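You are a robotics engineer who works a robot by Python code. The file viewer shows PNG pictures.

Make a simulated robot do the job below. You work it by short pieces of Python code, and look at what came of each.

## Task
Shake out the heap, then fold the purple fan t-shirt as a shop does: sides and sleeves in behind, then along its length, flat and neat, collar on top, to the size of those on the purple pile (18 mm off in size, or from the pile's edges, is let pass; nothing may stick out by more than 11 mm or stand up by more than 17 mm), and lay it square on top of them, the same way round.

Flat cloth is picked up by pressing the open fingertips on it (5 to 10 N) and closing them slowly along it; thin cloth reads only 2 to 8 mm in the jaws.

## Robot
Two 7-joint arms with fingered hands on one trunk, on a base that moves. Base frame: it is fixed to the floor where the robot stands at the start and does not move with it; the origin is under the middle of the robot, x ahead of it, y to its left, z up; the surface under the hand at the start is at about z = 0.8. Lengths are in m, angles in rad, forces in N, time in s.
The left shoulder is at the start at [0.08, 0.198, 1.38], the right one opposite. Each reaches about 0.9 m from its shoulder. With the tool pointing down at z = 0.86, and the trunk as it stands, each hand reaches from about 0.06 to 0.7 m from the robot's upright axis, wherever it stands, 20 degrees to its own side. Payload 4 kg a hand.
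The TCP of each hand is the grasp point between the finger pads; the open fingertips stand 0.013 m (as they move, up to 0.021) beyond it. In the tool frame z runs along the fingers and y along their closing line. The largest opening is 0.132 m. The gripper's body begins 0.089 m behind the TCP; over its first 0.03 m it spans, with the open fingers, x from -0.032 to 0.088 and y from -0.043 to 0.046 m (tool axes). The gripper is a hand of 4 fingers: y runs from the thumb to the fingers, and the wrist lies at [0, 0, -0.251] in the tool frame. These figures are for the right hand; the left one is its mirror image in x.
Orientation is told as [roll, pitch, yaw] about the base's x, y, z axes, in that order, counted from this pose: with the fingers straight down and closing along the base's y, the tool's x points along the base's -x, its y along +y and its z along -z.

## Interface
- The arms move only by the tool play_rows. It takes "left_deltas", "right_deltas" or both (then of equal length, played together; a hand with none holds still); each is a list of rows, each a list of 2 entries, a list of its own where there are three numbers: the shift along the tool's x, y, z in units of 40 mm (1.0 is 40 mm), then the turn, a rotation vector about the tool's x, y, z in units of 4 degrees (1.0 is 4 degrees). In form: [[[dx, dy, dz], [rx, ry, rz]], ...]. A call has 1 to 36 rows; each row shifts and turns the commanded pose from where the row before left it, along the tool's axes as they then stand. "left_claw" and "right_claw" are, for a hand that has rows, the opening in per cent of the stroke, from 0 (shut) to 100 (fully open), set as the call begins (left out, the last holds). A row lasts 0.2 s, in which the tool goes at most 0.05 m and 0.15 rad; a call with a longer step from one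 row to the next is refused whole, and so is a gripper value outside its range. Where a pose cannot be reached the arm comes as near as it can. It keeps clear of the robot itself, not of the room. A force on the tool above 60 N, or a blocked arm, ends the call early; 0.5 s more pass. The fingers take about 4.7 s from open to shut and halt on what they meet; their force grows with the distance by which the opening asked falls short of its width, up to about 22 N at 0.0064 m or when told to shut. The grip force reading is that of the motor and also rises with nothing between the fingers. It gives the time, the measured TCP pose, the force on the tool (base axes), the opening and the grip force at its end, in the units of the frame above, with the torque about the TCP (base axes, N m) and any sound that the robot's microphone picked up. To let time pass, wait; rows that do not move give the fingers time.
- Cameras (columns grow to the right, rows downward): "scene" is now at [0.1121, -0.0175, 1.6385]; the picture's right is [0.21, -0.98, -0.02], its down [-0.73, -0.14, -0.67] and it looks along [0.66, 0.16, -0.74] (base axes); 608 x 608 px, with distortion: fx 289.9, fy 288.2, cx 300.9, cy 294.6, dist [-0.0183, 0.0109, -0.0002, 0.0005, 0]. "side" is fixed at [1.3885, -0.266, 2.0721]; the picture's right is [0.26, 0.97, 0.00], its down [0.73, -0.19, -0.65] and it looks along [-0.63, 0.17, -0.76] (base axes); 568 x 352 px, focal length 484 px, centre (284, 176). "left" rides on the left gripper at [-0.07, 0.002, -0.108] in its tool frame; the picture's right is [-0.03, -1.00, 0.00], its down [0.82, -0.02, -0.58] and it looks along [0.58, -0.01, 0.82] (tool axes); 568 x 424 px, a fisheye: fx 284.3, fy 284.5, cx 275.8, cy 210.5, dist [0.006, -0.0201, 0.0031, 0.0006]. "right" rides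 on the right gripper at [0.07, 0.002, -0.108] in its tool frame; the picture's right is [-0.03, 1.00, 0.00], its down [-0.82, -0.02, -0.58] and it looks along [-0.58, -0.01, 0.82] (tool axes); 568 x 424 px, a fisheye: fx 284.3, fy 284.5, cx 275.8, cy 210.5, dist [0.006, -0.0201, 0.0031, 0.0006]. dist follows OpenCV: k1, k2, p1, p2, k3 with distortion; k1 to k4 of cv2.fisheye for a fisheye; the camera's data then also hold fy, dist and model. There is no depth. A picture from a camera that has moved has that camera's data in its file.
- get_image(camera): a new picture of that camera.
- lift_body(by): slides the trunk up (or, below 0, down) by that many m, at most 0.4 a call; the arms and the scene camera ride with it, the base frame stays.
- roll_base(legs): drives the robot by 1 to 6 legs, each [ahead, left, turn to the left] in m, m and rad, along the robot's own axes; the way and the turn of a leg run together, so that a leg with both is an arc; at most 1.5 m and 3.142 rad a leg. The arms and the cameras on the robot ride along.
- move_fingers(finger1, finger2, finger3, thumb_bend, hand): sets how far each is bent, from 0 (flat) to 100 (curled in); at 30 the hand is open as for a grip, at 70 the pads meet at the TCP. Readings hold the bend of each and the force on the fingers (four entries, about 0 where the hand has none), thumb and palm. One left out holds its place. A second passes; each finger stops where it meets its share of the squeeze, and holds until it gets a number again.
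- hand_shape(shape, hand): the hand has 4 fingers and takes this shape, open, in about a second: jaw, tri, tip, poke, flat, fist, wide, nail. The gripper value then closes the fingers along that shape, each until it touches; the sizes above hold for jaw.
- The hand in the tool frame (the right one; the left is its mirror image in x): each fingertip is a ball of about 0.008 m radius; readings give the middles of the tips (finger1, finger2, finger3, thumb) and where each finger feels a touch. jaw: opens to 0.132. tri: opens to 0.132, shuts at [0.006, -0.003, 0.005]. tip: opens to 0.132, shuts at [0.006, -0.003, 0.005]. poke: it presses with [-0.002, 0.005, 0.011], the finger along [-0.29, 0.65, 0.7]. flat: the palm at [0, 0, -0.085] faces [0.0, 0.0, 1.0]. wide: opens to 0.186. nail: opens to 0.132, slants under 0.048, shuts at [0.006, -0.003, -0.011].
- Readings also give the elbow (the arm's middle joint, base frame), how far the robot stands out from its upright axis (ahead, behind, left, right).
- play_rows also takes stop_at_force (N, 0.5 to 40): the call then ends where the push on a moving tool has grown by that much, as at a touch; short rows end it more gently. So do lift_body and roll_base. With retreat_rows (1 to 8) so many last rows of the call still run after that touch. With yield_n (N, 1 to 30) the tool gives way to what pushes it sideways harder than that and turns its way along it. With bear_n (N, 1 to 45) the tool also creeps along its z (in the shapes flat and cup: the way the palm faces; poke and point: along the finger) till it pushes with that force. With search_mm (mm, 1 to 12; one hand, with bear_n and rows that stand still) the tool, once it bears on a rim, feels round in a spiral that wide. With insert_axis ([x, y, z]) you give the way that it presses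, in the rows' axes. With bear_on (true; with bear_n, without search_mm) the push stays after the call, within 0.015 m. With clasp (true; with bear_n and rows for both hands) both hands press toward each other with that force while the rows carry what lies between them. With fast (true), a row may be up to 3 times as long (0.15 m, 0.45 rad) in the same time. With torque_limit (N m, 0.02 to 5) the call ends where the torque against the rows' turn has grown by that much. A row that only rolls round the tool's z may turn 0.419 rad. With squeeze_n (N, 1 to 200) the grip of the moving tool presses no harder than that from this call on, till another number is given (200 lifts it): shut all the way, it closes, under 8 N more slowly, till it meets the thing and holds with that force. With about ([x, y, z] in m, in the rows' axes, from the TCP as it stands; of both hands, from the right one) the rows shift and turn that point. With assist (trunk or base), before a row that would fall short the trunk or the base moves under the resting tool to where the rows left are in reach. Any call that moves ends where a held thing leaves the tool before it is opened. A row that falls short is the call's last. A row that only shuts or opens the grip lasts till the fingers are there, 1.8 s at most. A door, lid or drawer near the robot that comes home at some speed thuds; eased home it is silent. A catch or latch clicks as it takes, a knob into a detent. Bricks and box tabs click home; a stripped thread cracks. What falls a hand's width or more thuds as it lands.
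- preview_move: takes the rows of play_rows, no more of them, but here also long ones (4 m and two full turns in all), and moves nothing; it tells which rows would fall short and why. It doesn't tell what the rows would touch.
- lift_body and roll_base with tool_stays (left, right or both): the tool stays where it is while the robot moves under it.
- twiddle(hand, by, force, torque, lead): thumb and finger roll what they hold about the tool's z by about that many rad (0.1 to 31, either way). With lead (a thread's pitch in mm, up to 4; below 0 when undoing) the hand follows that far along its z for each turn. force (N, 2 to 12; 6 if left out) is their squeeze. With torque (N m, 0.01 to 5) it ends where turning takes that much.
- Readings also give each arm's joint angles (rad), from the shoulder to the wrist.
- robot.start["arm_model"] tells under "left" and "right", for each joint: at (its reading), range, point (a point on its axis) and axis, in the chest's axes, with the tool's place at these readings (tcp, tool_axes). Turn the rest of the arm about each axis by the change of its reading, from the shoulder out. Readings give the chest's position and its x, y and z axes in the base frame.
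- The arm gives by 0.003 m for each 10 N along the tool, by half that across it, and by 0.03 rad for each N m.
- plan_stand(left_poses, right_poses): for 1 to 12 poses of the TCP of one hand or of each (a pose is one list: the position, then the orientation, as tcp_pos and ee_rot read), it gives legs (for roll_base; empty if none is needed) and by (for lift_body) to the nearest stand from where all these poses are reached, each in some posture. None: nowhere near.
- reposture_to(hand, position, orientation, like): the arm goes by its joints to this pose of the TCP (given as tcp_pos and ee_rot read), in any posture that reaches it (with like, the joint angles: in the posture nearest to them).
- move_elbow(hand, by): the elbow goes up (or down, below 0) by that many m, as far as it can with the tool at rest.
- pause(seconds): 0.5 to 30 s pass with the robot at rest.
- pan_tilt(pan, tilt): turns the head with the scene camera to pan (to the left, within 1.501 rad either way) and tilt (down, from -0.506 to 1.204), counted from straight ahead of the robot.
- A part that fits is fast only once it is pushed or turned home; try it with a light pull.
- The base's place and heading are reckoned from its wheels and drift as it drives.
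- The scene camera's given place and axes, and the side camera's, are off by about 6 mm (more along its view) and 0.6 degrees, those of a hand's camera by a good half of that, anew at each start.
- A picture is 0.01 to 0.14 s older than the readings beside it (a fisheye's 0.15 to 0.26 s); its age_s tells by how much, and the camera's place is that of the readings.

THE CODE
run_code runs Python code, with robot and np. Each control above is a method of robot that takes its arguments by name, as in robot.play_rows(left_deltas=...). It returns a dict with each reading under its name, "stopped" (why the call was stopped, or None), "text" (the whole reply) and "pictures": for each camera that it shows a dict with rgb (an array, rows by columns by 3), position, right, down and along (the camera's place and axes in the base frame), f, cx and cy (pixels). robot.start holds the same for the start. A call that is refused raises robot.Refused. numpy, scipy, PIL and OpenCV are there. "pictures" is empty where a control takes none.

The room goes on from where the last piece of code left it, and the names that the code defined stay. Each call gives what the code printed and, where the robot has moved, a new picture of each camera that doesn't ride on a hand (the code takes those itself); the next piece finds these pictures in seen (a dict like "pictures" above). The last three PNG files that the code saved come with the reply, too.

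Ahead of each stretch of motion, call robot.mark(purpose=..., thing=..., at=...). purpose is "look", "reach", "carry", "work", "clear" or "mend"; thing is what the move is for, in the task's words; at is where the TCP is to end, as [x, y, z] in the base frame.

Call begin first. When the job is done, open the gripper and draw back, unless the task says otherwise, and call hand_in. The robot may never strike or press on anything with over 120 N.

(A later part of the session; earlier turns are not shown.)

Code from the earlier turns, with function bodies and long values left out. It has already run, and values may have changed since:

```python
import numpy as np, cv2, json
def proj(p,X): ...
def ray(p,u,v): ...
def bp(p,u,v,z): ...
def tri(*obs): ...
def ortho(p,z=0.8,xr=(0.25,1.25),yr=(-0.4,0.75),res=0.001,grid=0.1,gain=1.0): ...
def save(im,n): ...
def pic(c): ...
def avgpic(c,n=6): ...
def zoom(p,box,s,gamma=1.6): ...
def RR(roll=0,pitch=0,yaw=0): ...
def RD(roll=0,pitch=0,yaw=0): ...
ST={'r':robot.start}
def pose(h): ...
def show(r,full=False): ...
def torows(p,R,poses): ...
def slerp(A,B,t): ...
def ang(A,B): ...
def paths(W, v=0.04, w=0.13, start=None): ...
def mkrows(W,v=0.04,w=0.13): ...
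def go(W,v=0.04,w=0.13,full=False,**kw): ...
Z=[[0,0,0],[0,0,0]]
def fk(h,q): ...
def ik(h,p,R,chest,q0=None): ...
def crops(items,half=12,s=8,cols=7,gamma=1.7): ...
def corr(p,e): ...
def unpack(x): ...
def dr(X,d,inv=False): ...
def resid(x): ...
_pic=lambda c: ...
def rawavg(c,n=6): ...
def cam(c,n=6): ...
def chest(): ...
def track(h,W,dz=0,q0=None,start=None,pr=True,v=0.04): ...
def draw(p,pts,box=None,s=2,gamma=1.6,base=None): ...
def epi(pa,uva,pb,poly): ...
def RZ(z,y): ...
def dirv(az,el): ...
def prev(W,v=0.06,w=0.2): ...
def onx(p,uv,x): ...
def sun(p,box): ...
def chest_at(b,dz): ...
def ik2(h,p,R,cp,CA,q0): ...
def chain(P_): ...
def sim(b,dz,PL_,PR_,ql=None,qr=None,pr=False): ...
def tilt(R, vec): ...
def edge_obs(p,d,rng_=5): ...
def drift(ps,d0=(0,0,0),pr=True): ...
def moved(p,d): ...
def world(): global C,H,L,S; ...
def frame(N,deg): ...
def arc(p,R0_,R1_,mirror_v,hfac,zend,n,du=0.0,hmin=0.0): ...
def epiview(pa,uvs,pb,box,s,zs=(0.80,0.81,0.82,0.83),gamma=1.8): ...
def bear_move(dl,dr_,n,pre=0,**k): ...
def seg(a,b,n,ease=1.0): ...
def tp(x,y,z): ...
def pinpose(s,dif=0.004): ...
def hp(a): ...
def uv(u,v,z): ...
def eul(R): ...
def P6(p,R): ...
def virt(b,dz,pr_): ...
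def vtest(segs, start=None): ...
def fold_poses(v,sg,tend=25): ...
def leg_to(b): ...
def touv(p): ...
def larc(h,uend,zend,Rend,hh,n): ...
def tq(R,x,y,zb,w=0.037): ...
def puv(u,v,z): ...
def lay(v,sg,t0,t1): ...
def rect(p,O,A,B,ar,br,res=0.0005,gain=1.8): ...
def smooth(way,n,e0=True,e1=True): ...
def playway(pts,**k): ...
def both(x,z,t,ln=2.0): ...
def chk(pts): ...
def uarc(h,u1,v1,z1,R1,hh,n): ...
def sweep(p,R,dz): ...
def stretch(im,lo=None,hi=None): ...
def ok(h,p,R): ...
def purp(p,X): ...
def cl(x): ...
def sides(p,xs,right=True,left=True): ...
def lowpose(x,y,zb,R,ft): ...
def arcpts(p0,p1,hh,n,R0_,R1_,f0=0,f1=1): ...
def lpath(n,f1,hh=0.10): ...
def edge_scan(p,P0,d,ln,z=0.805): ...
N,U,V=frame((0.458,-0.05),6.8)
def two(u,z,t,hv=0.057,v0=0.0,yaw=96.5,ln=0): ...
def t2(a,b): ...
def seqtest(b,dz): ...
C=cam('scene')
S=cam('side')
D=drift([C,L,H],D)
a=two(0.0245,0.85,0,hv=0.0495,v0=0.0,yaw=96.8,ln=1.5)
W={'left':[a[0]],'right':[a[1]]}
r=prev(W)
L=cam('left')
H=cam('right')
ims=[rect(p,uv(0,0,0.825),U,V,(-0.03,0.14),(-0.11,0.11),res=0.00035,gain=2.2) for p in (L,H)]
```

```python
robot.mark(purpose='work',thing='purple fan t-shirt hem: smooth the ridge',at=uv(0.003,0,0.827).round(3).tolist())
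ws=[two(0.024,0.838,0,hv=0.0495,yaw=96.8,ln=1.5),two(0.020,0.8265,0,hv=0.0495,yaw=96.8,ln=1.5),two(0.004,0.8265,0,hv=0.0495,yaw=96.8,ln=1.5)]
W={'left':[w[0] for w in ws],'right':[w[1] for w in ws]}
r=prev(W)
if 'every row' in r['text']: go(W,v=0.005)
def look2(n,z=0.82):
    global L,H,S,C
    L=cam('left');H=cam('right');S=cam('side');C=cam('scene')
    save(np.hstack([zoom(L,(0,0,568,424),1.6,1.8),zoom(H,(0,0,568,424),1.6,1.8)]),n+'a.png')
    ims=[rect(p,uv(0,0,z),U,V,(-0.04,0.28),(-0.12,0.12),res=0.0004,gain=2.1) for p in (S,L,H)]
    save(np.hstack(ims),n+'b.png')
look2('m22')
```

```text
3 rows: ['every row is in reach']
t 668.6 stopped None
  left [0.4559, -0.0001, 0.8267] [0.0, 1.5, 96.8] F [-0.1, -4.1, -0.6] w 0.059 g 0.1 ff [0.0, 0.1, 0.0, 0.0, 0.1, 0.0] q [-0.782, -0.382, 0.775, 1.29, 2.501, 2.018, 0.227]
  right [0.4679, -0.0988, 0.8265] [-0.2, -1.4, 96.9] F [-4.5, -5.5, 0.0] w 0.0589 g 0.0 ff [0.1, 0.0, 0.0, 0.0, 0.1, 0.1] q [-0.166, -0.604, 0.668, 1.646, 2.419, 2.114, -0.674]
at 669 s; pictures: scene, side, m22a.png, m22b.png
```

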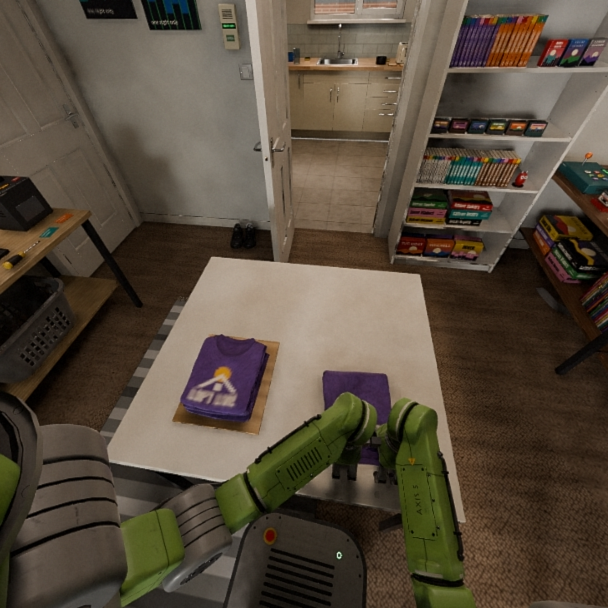

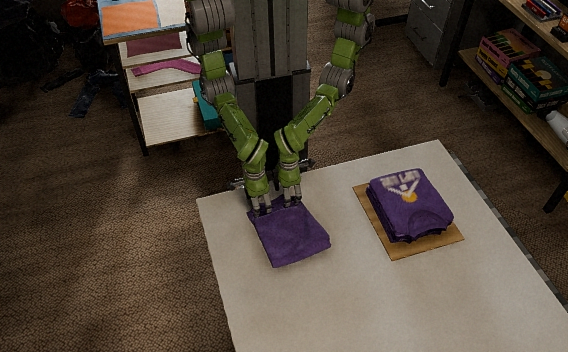

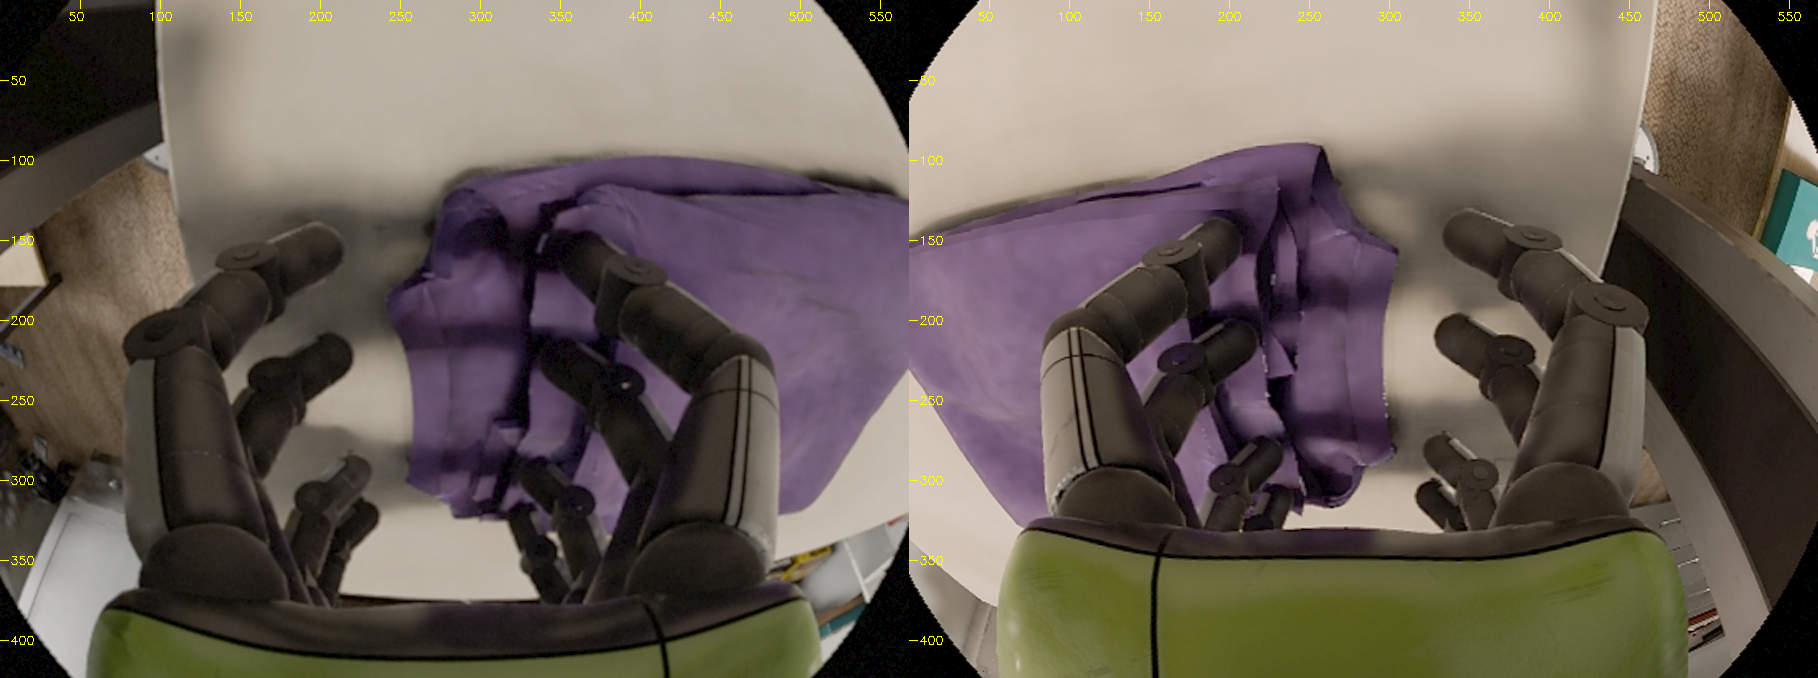

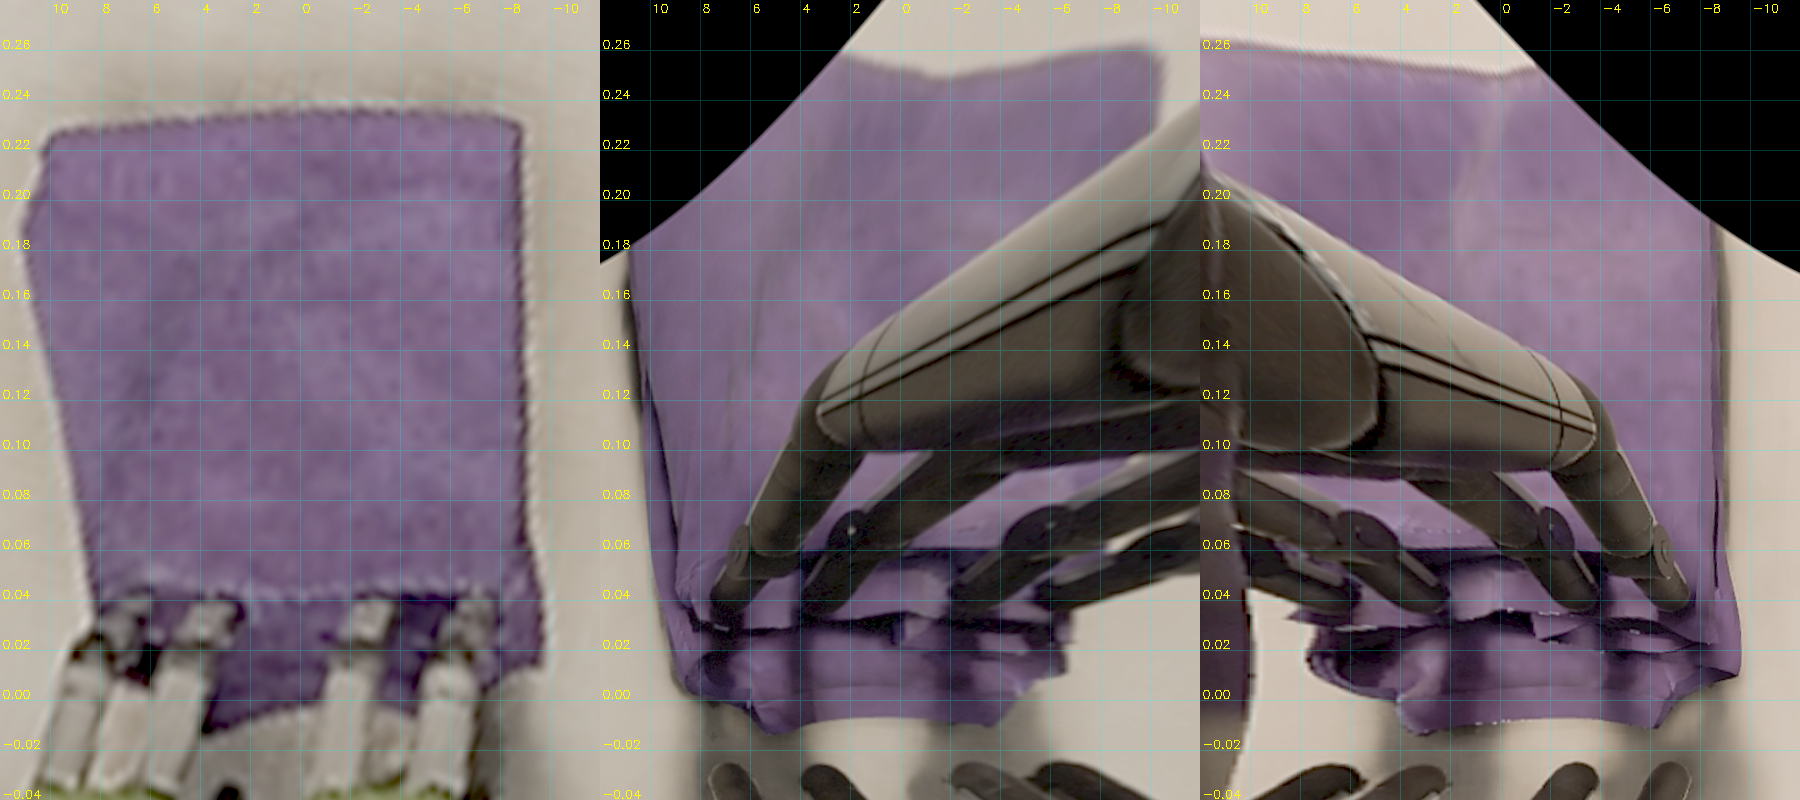

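```python
robot.mark(purpose='reach',thing='purple fan t-shirt: both shoulder corners with the hem',at=uv(0.016,0,0.82).round(3).tolist())
ws=[two(0.001,0.845,0,hv=0.0495,yaw=96.8,ln=1.5),two(0.008,0.856,3,hv=0.066,yaw=96.8,ln=1.0),two(0.015,0.853,7,hv=0.088,yaw=96.8,ln=0)]
W={'left':[w[0] for w in ws],'right':[w[1] for w in ws]}
r=prev(W)
if 'every row' in r['text']: go(W,v=0.01,w=0.05)
look2('m23')
```

```text
3 rows: ['every row is in reach']
t 670.6 stopped None
  left [0.463, 0.0388, 0.8536] [-6.9, -0.1, 96.8] F [0.4, -4.1, -1.6] w 0.0592 g 0.1 ff [0.1, 0.0, 0.1, 0.0, 0.0, 0.1] q [-0.764, -0.538, 0.846, 1.44, 2.381, 2.035, 0.187]
  right [0.4834, -0.1356, 0.8525] [-7.0, -0.1, 96.8] F [-2.8, -4.3, -0.2] w 0.0589 g 0.0 ff [0.1, 0.1, 0.0, 0.1, 0.1, 0.0] q [-0.035, -0.67, 0.686, 1.761, 2.452, 2.032, -0.761]
at 671 s; pictures: scene, side, m23a.png, m23b.png
```

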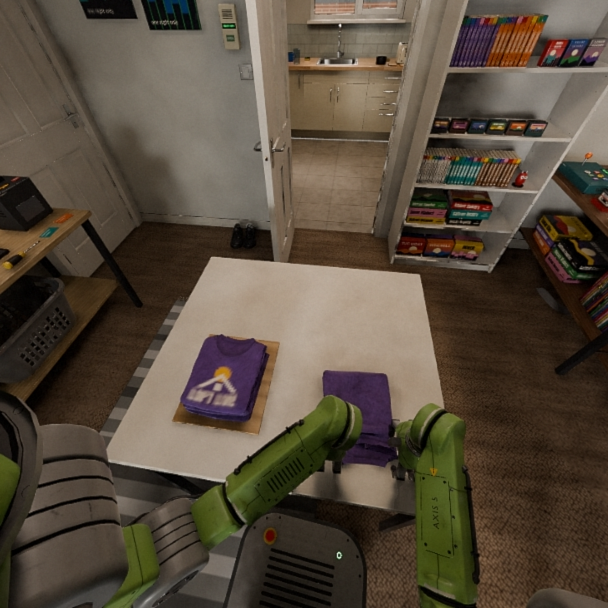

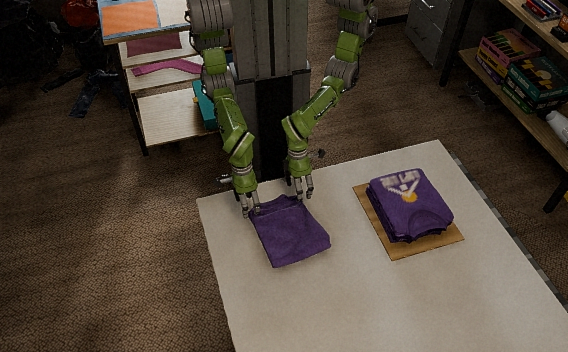

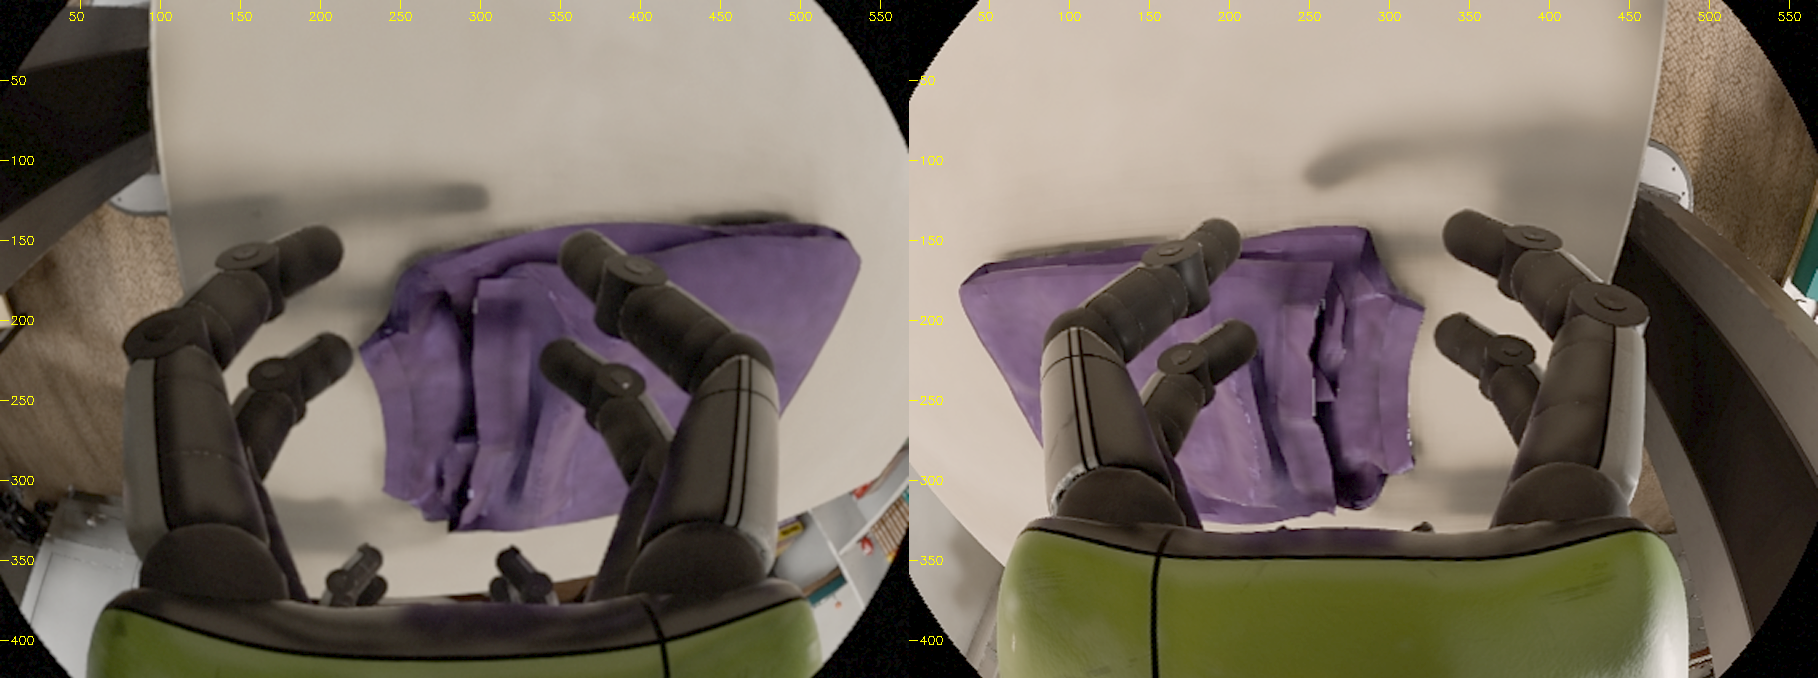

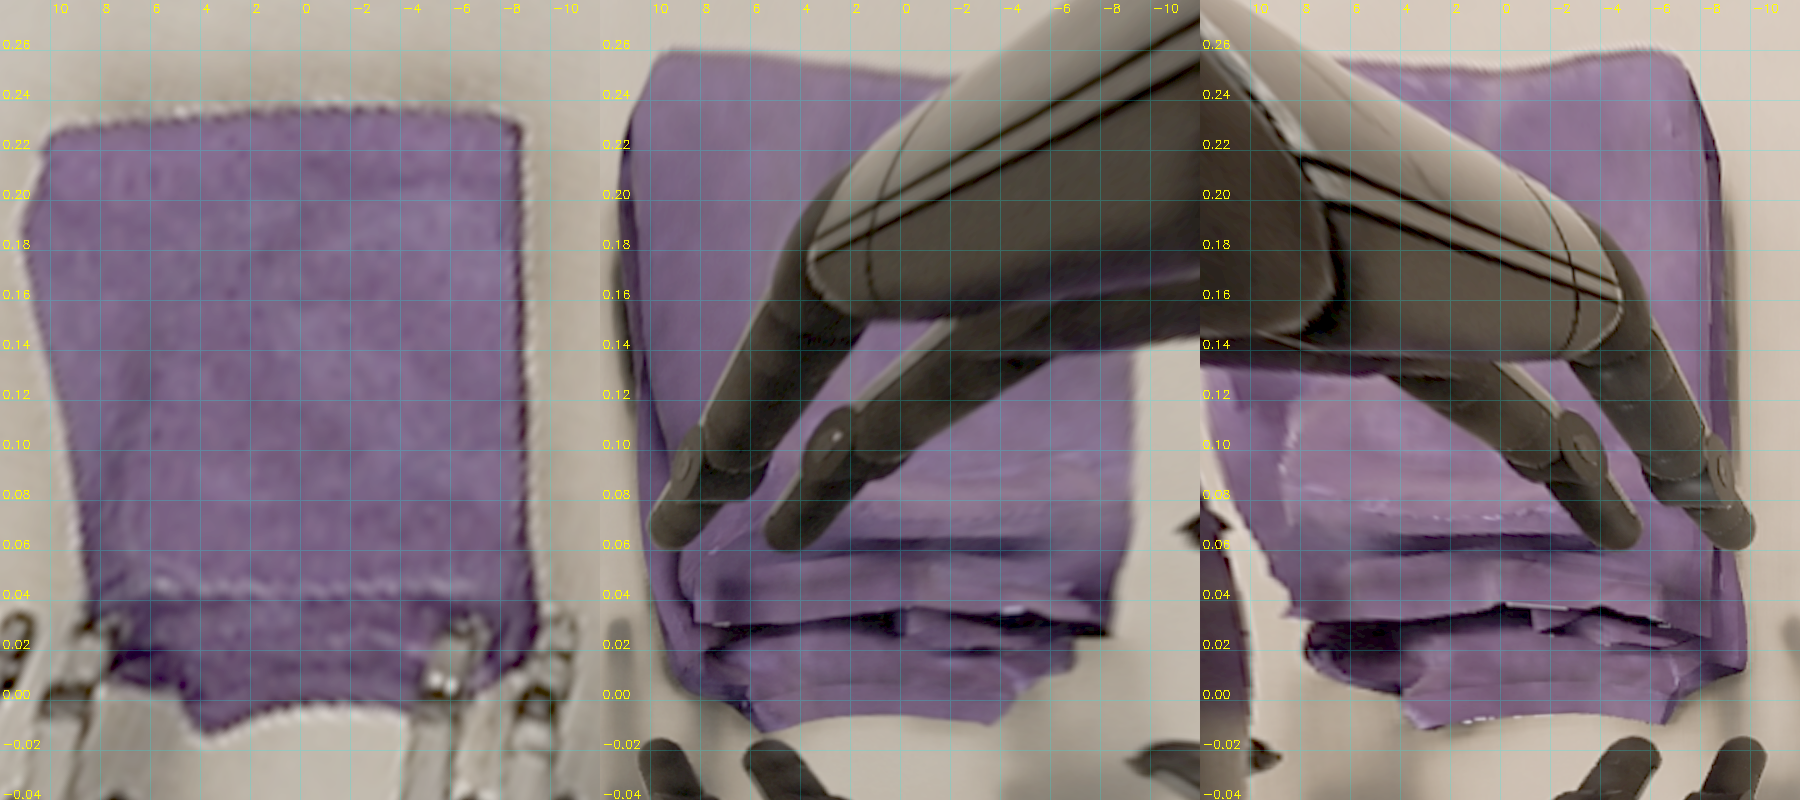

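```python
save(np.hstack([zoom(L,(210,140,370,345),5,2.5),zoom(H,(180,130,340,335),5,2.5)]),'m24.png')
ims=[rect(p,uv(0,0,z),U,V,(-0.04,0.09),vr,res=0.0002,gain=2.4) for p,z,vr in ((L,0.806,(0.02,0.115)),(L,0.825,(0.02,0.115)),(H,0.806,(-0.115,-0.02)),(H,0.822,(-0.115,-0.02)))]
save(np.hstack(ims),'m25.png')
```

```text
at 671 s; pictures: m24.png, m25.png
```

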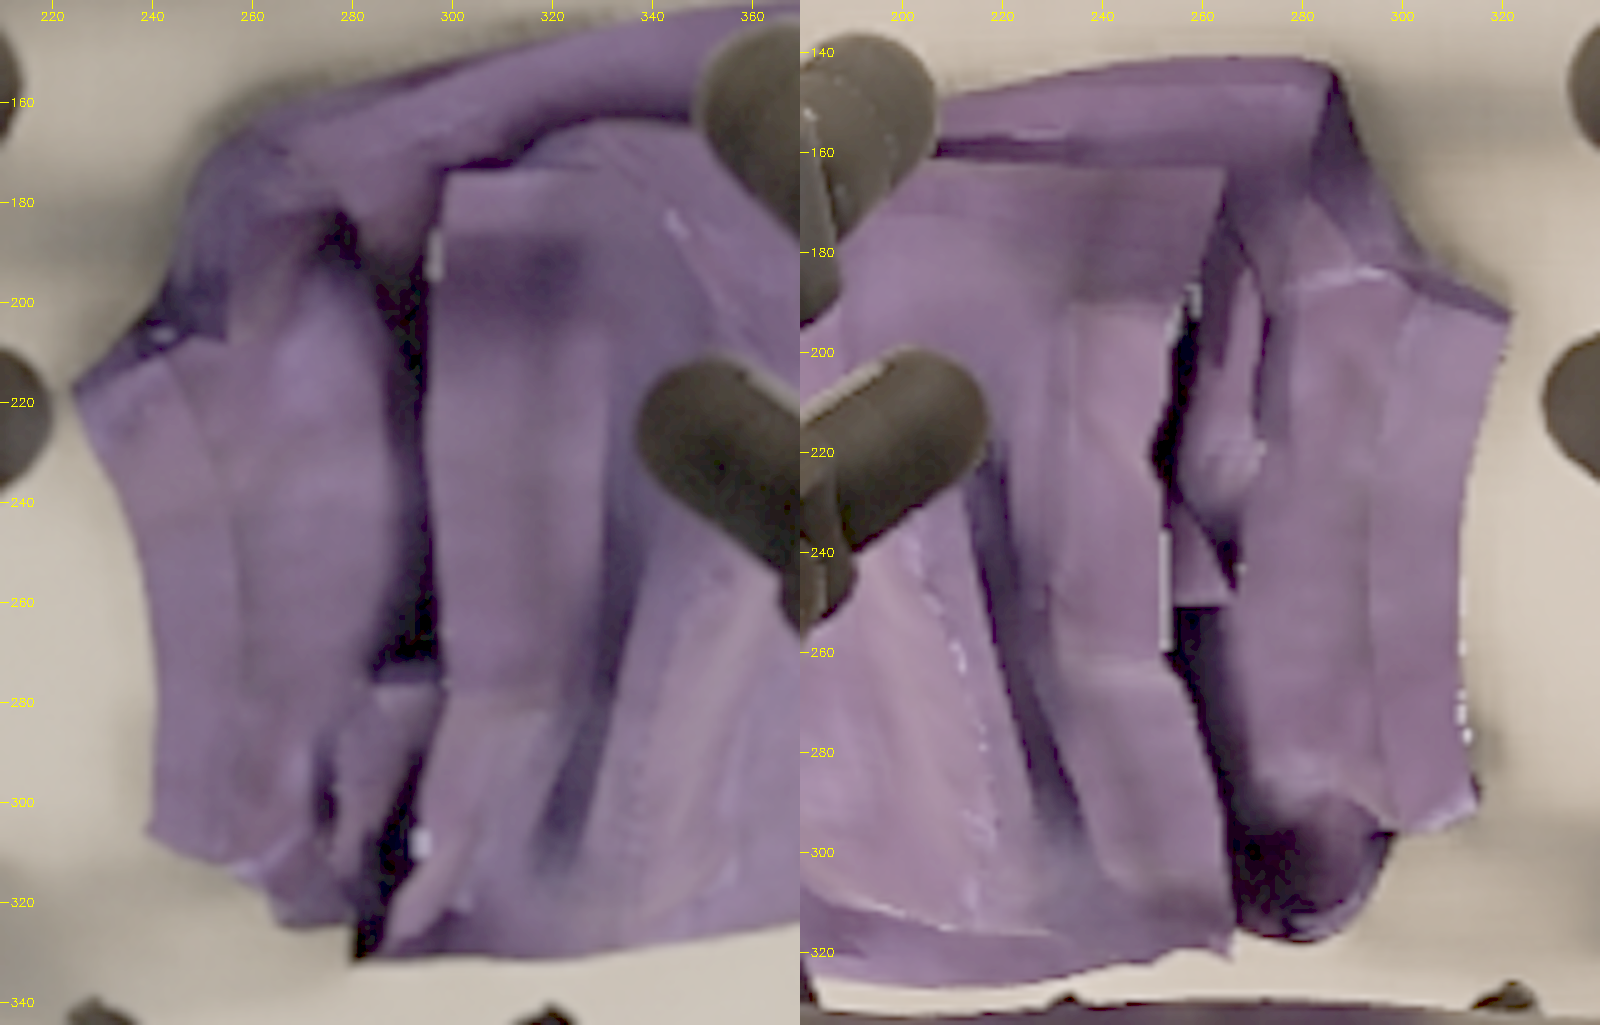

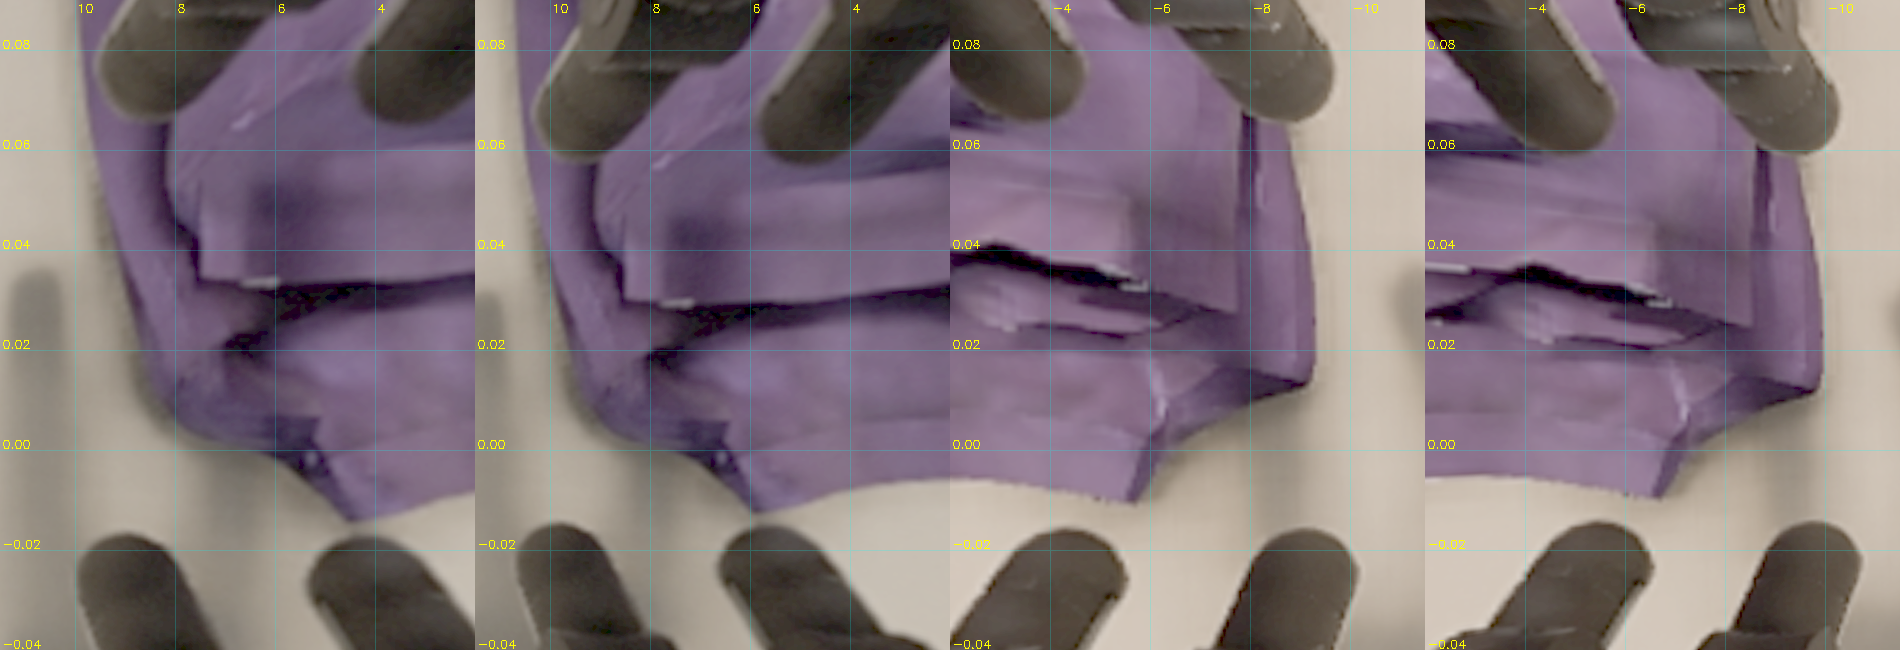

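```python
R7=tilt(RD(0,0,96.8),U[:2]*7)
W={'left':[(uv(0.0185,0.088,0.842),R7),(uv(0.0185,0.088,0.825),R7)],'right':[(uv(0.019,-0.091,0.842),R7),(uv(0.019,-0.091,0.825),R7)]}
r=prev(W)
if 'every row' in r['text']:
    go(W,v=0.006,left_claw=31,right_claw=31)
    show(robot.play_rows(left_deltas=[Z]*7,right_deltas=[Z]*7,bear_n=6))
print(touv(pose('left')[0]),touv(pose('right')[0]))
look2('m26')
```

```text
2 rows: ['every row is in reach']
t 672.1 stopped None
  left [0.4655, 0.0395, 0.8248] [-6.9, -0.2, 96.8] F [-0.8, -2.6, 1.3] w 0.041 g 0.0 ff [0.0, 0.0, 0.0, 0.1, 0.0, 0.1] q [-0.759, -0.494, 0.77, 1.4, 2.436, 1.93, 0.243]
  right [0.4874, -0.138, 0.8259] [-7.0, -0.1, 96.7] F [-4.3, -4.9, 0.0] w 0.0414 g 0.0 ff [0.1, 0.0, 0.0, 0.1, 0.0, 0.0] q [-0.023, -0.628, 0.623, 1.71, 2.508, 1.929, -0.717]
t 674.0 stopped None
  left [0.4658, 0.0401, 0.8194] [-7.1, -0.1, 96.8] F [-1.3, -4.0, 2.4] w 0.041 g 0.1 ff [0.1, 0.1, 0.1, 0.0, 0.1, 0.1] q [-0.757, -0.485, 0.754, 1.395, 2.449, 1.906, 0.255]
  right [0.4884, -0.1381, 0.8176] [-7.1, -0.2, 96.8] F [-4.7, -4.3, 4.6] w 0.0416 g 0.0 ff [1.2, 2.0, 0.1, 0.0, 0.0, 0.0] q [-0.017, -0.613, 0.604, 1.691, 2.525, 1.897, -0.705]
(0.0184133285076467, 0.08854264132760828) (0.019754761838635972, -0.09107974190070353)
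at 674 s; pictures: scene, side, m26a.png, m26b.png
```

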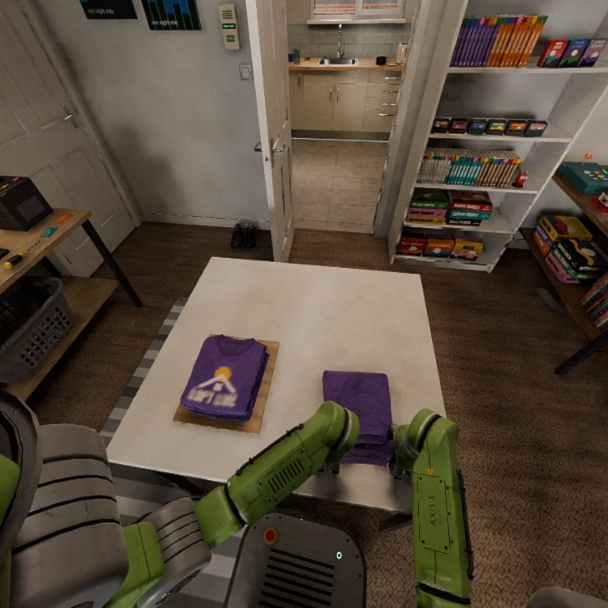

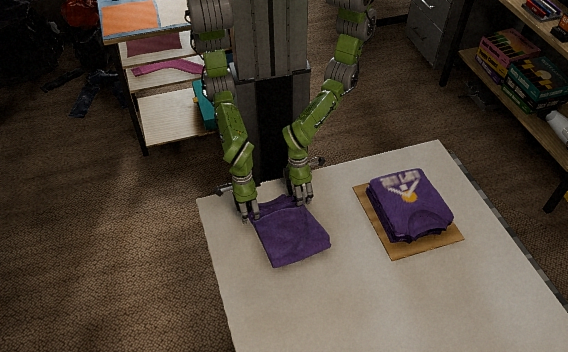

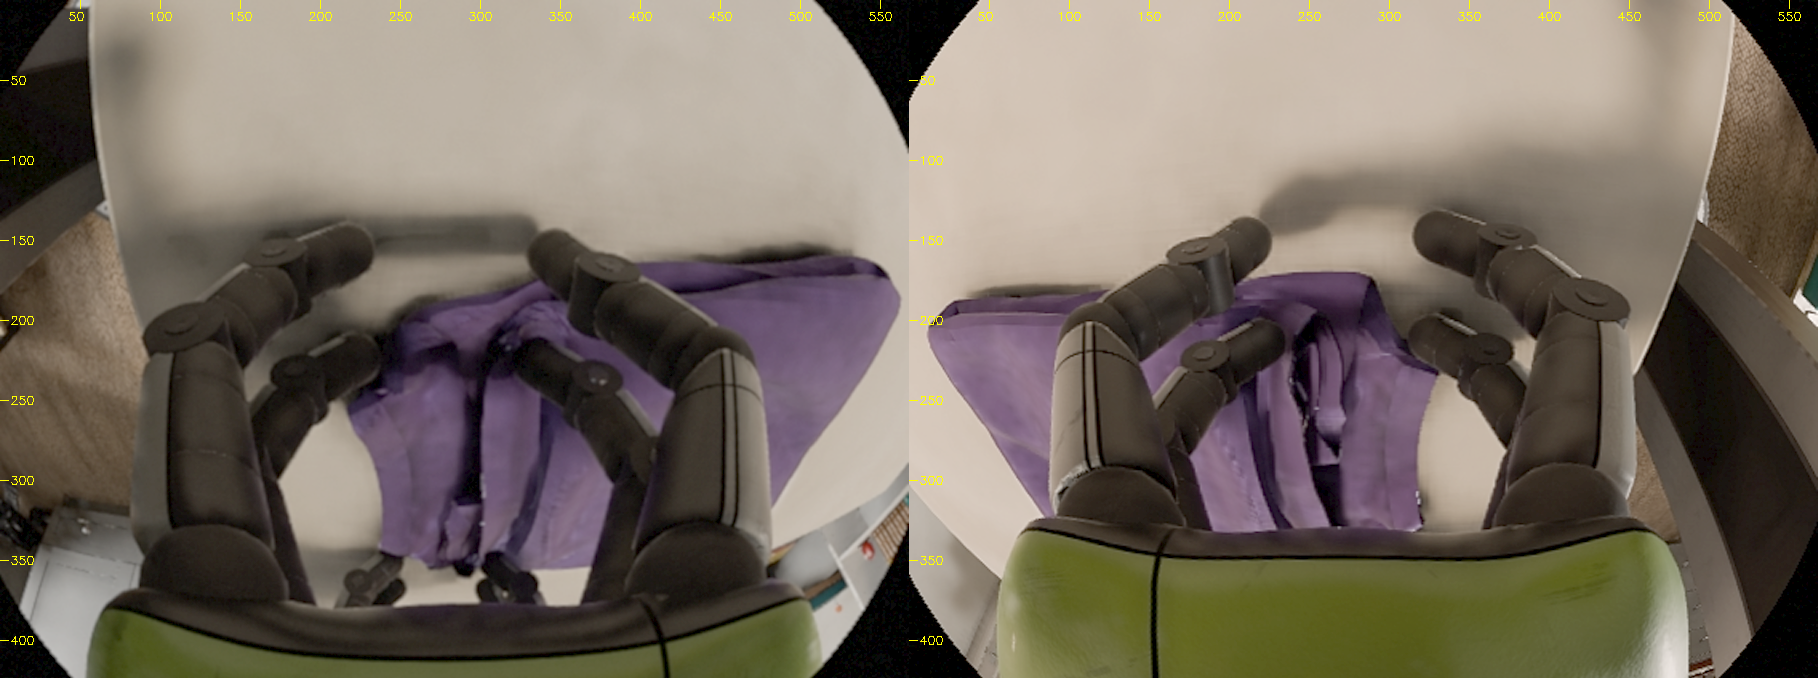

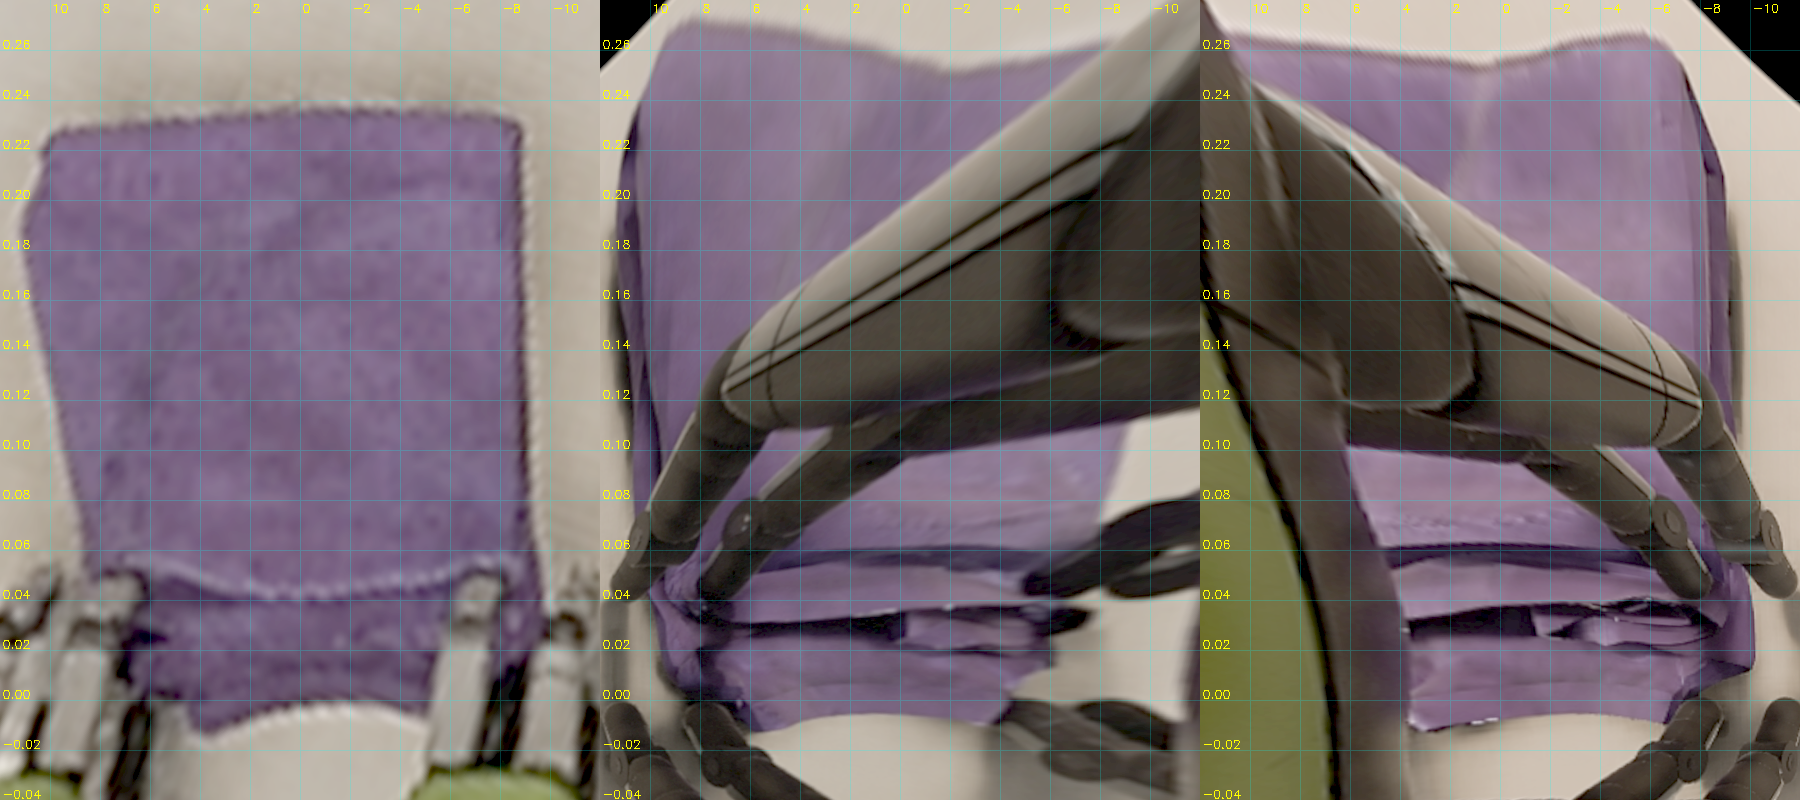

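```python
save(np.hstack([zoom(L,(205,165,365,285),5.5,2.8),zoom(H,(190,155,350,275),5.5,2.8)]),'m27.png')
print(ST['r']['text'][:1800])
```

```text
t: 674.0
left_tcp_pos: [0.4658, 0.0401, 0.8194]
left_ee_rot: [-0.124, -0.002, 1.69]
left_ft_force: [-1.3, -4.0, 2.4]
left_mean force: [-1.1, -3.53, 1.9]
left_wrist_torque: [0.79, -0.46, 0.09]
left_gripper_width: 0.041
left_gripper_force: 0.1
left_shape: jaw
left_bend: [58.0, 57.0, 58.0, 58.0]
left_finger forces: [0.1, 0.1, 0.1, 0.0, 0.1, 0.1]
left_fingertips: [[-0.0178, 0.0285, 0.0054], [0.0182, 0.029, 0.0055], [0.0182, -0.0294, 0.0058], [-0.0179, -0.0284, 0.0046]]
left_joint angles: [-0.757, -0.485, 0.754, 1.395, 2.449, 1.906, 0.255]
left_elbow: [0.21, 0.269, 1.075]
right_tcp_pos: [0.4884, -0.1381, 0.8176]
right_ee_rot: [-0.124, -0.004, 1.689]
right_ft_force: [-4.7, -4.3, 4.6]
right_mean force: [-4.61, -4.77, 1.84]
right_wrist_torque: [0.59, -0.71, 0.47]
right_gripper_width: 0.0416
right_gripper_force: 0.0
right_shape: jaw
right_bend: [58.0, 58.0, 57.0, 57.0]
right_finger forces: [1.2, 2.0, 0.1, 0.0, 0.0, 0.0]
right_fingertips: [[0.0177, 0.0282, 0.0053], [-0.018, 0.0279, 0.0054], [-0.0182, -0.0287, 0.0044], [0.0177, -0.0275, 0.0049]]
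right_touch: [[0.0205, 0.0274, 0.0143], [-0.0165, 0.0282, 0.0138], -, -]
right_joint angles: [-0.017, -0.613, 0.604, 1.691, 2.525, 1.897, -0.705]
right_elbow: [0.15, -0.127, 1.07]
left joints allow a turn about the tool's z of: [3.316, -2.793]
right joints allow a turn about the tool's z of: [3.84, -2.269]
trunk travel left (down, up): [-0.785, 0.055]
robot x, y, heading: [0.1295, 0.0724, 0.003]
stands out: [0.42, 0.28, 0.31, 0.31]
chest position: [0.1315, 0.0419, 1.3783]
chest axes: [[1.0, 0.0055, -0.0002], [-0.0055, 0.9998, 0.0216], [0.0003, -0.0216, 0.9998]]
head pan, tilt: [0.213, 0.836]
at 674 s; pictures: m27.png
```

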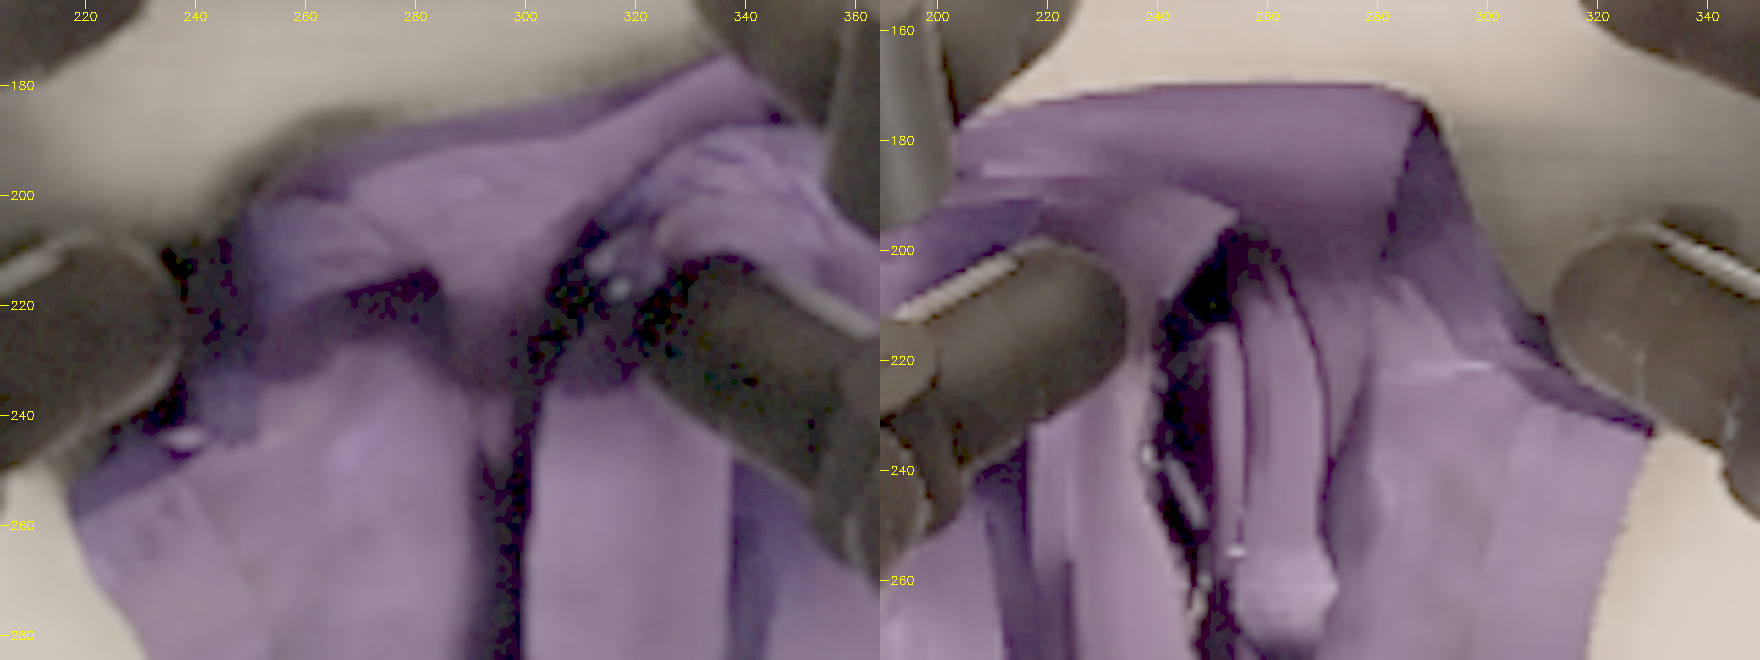

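```python
R13=tilt(RD(0,0,96.8),U[:2]*12.5)
rows={}
for h,dz in (('left',-0.0018),('right',-0.0003)):
    p,R=pose(h); q=p+np.array([0,0,dz])
    ps=[(q,R)]+[(q,slerp(R,R13,k/6)) for k in range(1,7)]+[(q,R13)]*3
    rows[h+'_deltas']=torows(p,R,ps)
r=robot.preview_move(**rows);print([l[:250] for l in r['text'].split('\n') if 'fingertips' not in l])
if 'every row' in r['text']:
    show(robot.play_rows(**rows,left_claw=0,right_claw=0,bear_n=6))
print(ST['r']['left_fingertips'],ST['r']['right_fingertips'])
look2('m28')
save(np.hstack([zoom(L,(205,165,365,305),5.5,2.8),zoom(H,(190,155,350,295),5.5,2.8)]),'m29.png')
```

```text
['every row is in reach']
t 676.5 stopped None
  left [0.4666, 0.0389, 0.8173] [-12.6, 0.3, 97.0] F [-1.4, -3.0, 4.9] w 0.0 g 21.9 ff [0.0, 0.0, 0.0, 0.0, 0.0, 0.0] q [-0.819, -0.515, 0.721, 1.443, 2.416, 1.81, 0.372]
  right [0.4891, -0.1377, 0.8167] [-12.4, 0.1, 96.7] F [-4.2, -5.1, 4.5] w 0.0 g 22.9 ff [0.1, 0.0, 0.0, 0.0, 0.1, 0.0] q [-0.014, -0.658, 0.559, 1.761, 2.606, 1.738, -0.634]
[[-0.0181, 0.0063, 0.0072], [0.0179, 0.0004, 0.0037], [0.0176, -0.0168, 0.0047], [-0.0176, -0.0034, 0.0054]] [[0.0181, 0.0066, 0.0069], [-0.0181, 0.0024, 0.0053], [-0.0178, -0.0175, 0.0054], [0.0177, -0.0031, 0.0054]]
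at 677 s; pictures: scene, side, m28a.png, m28b.png, m29.png
```

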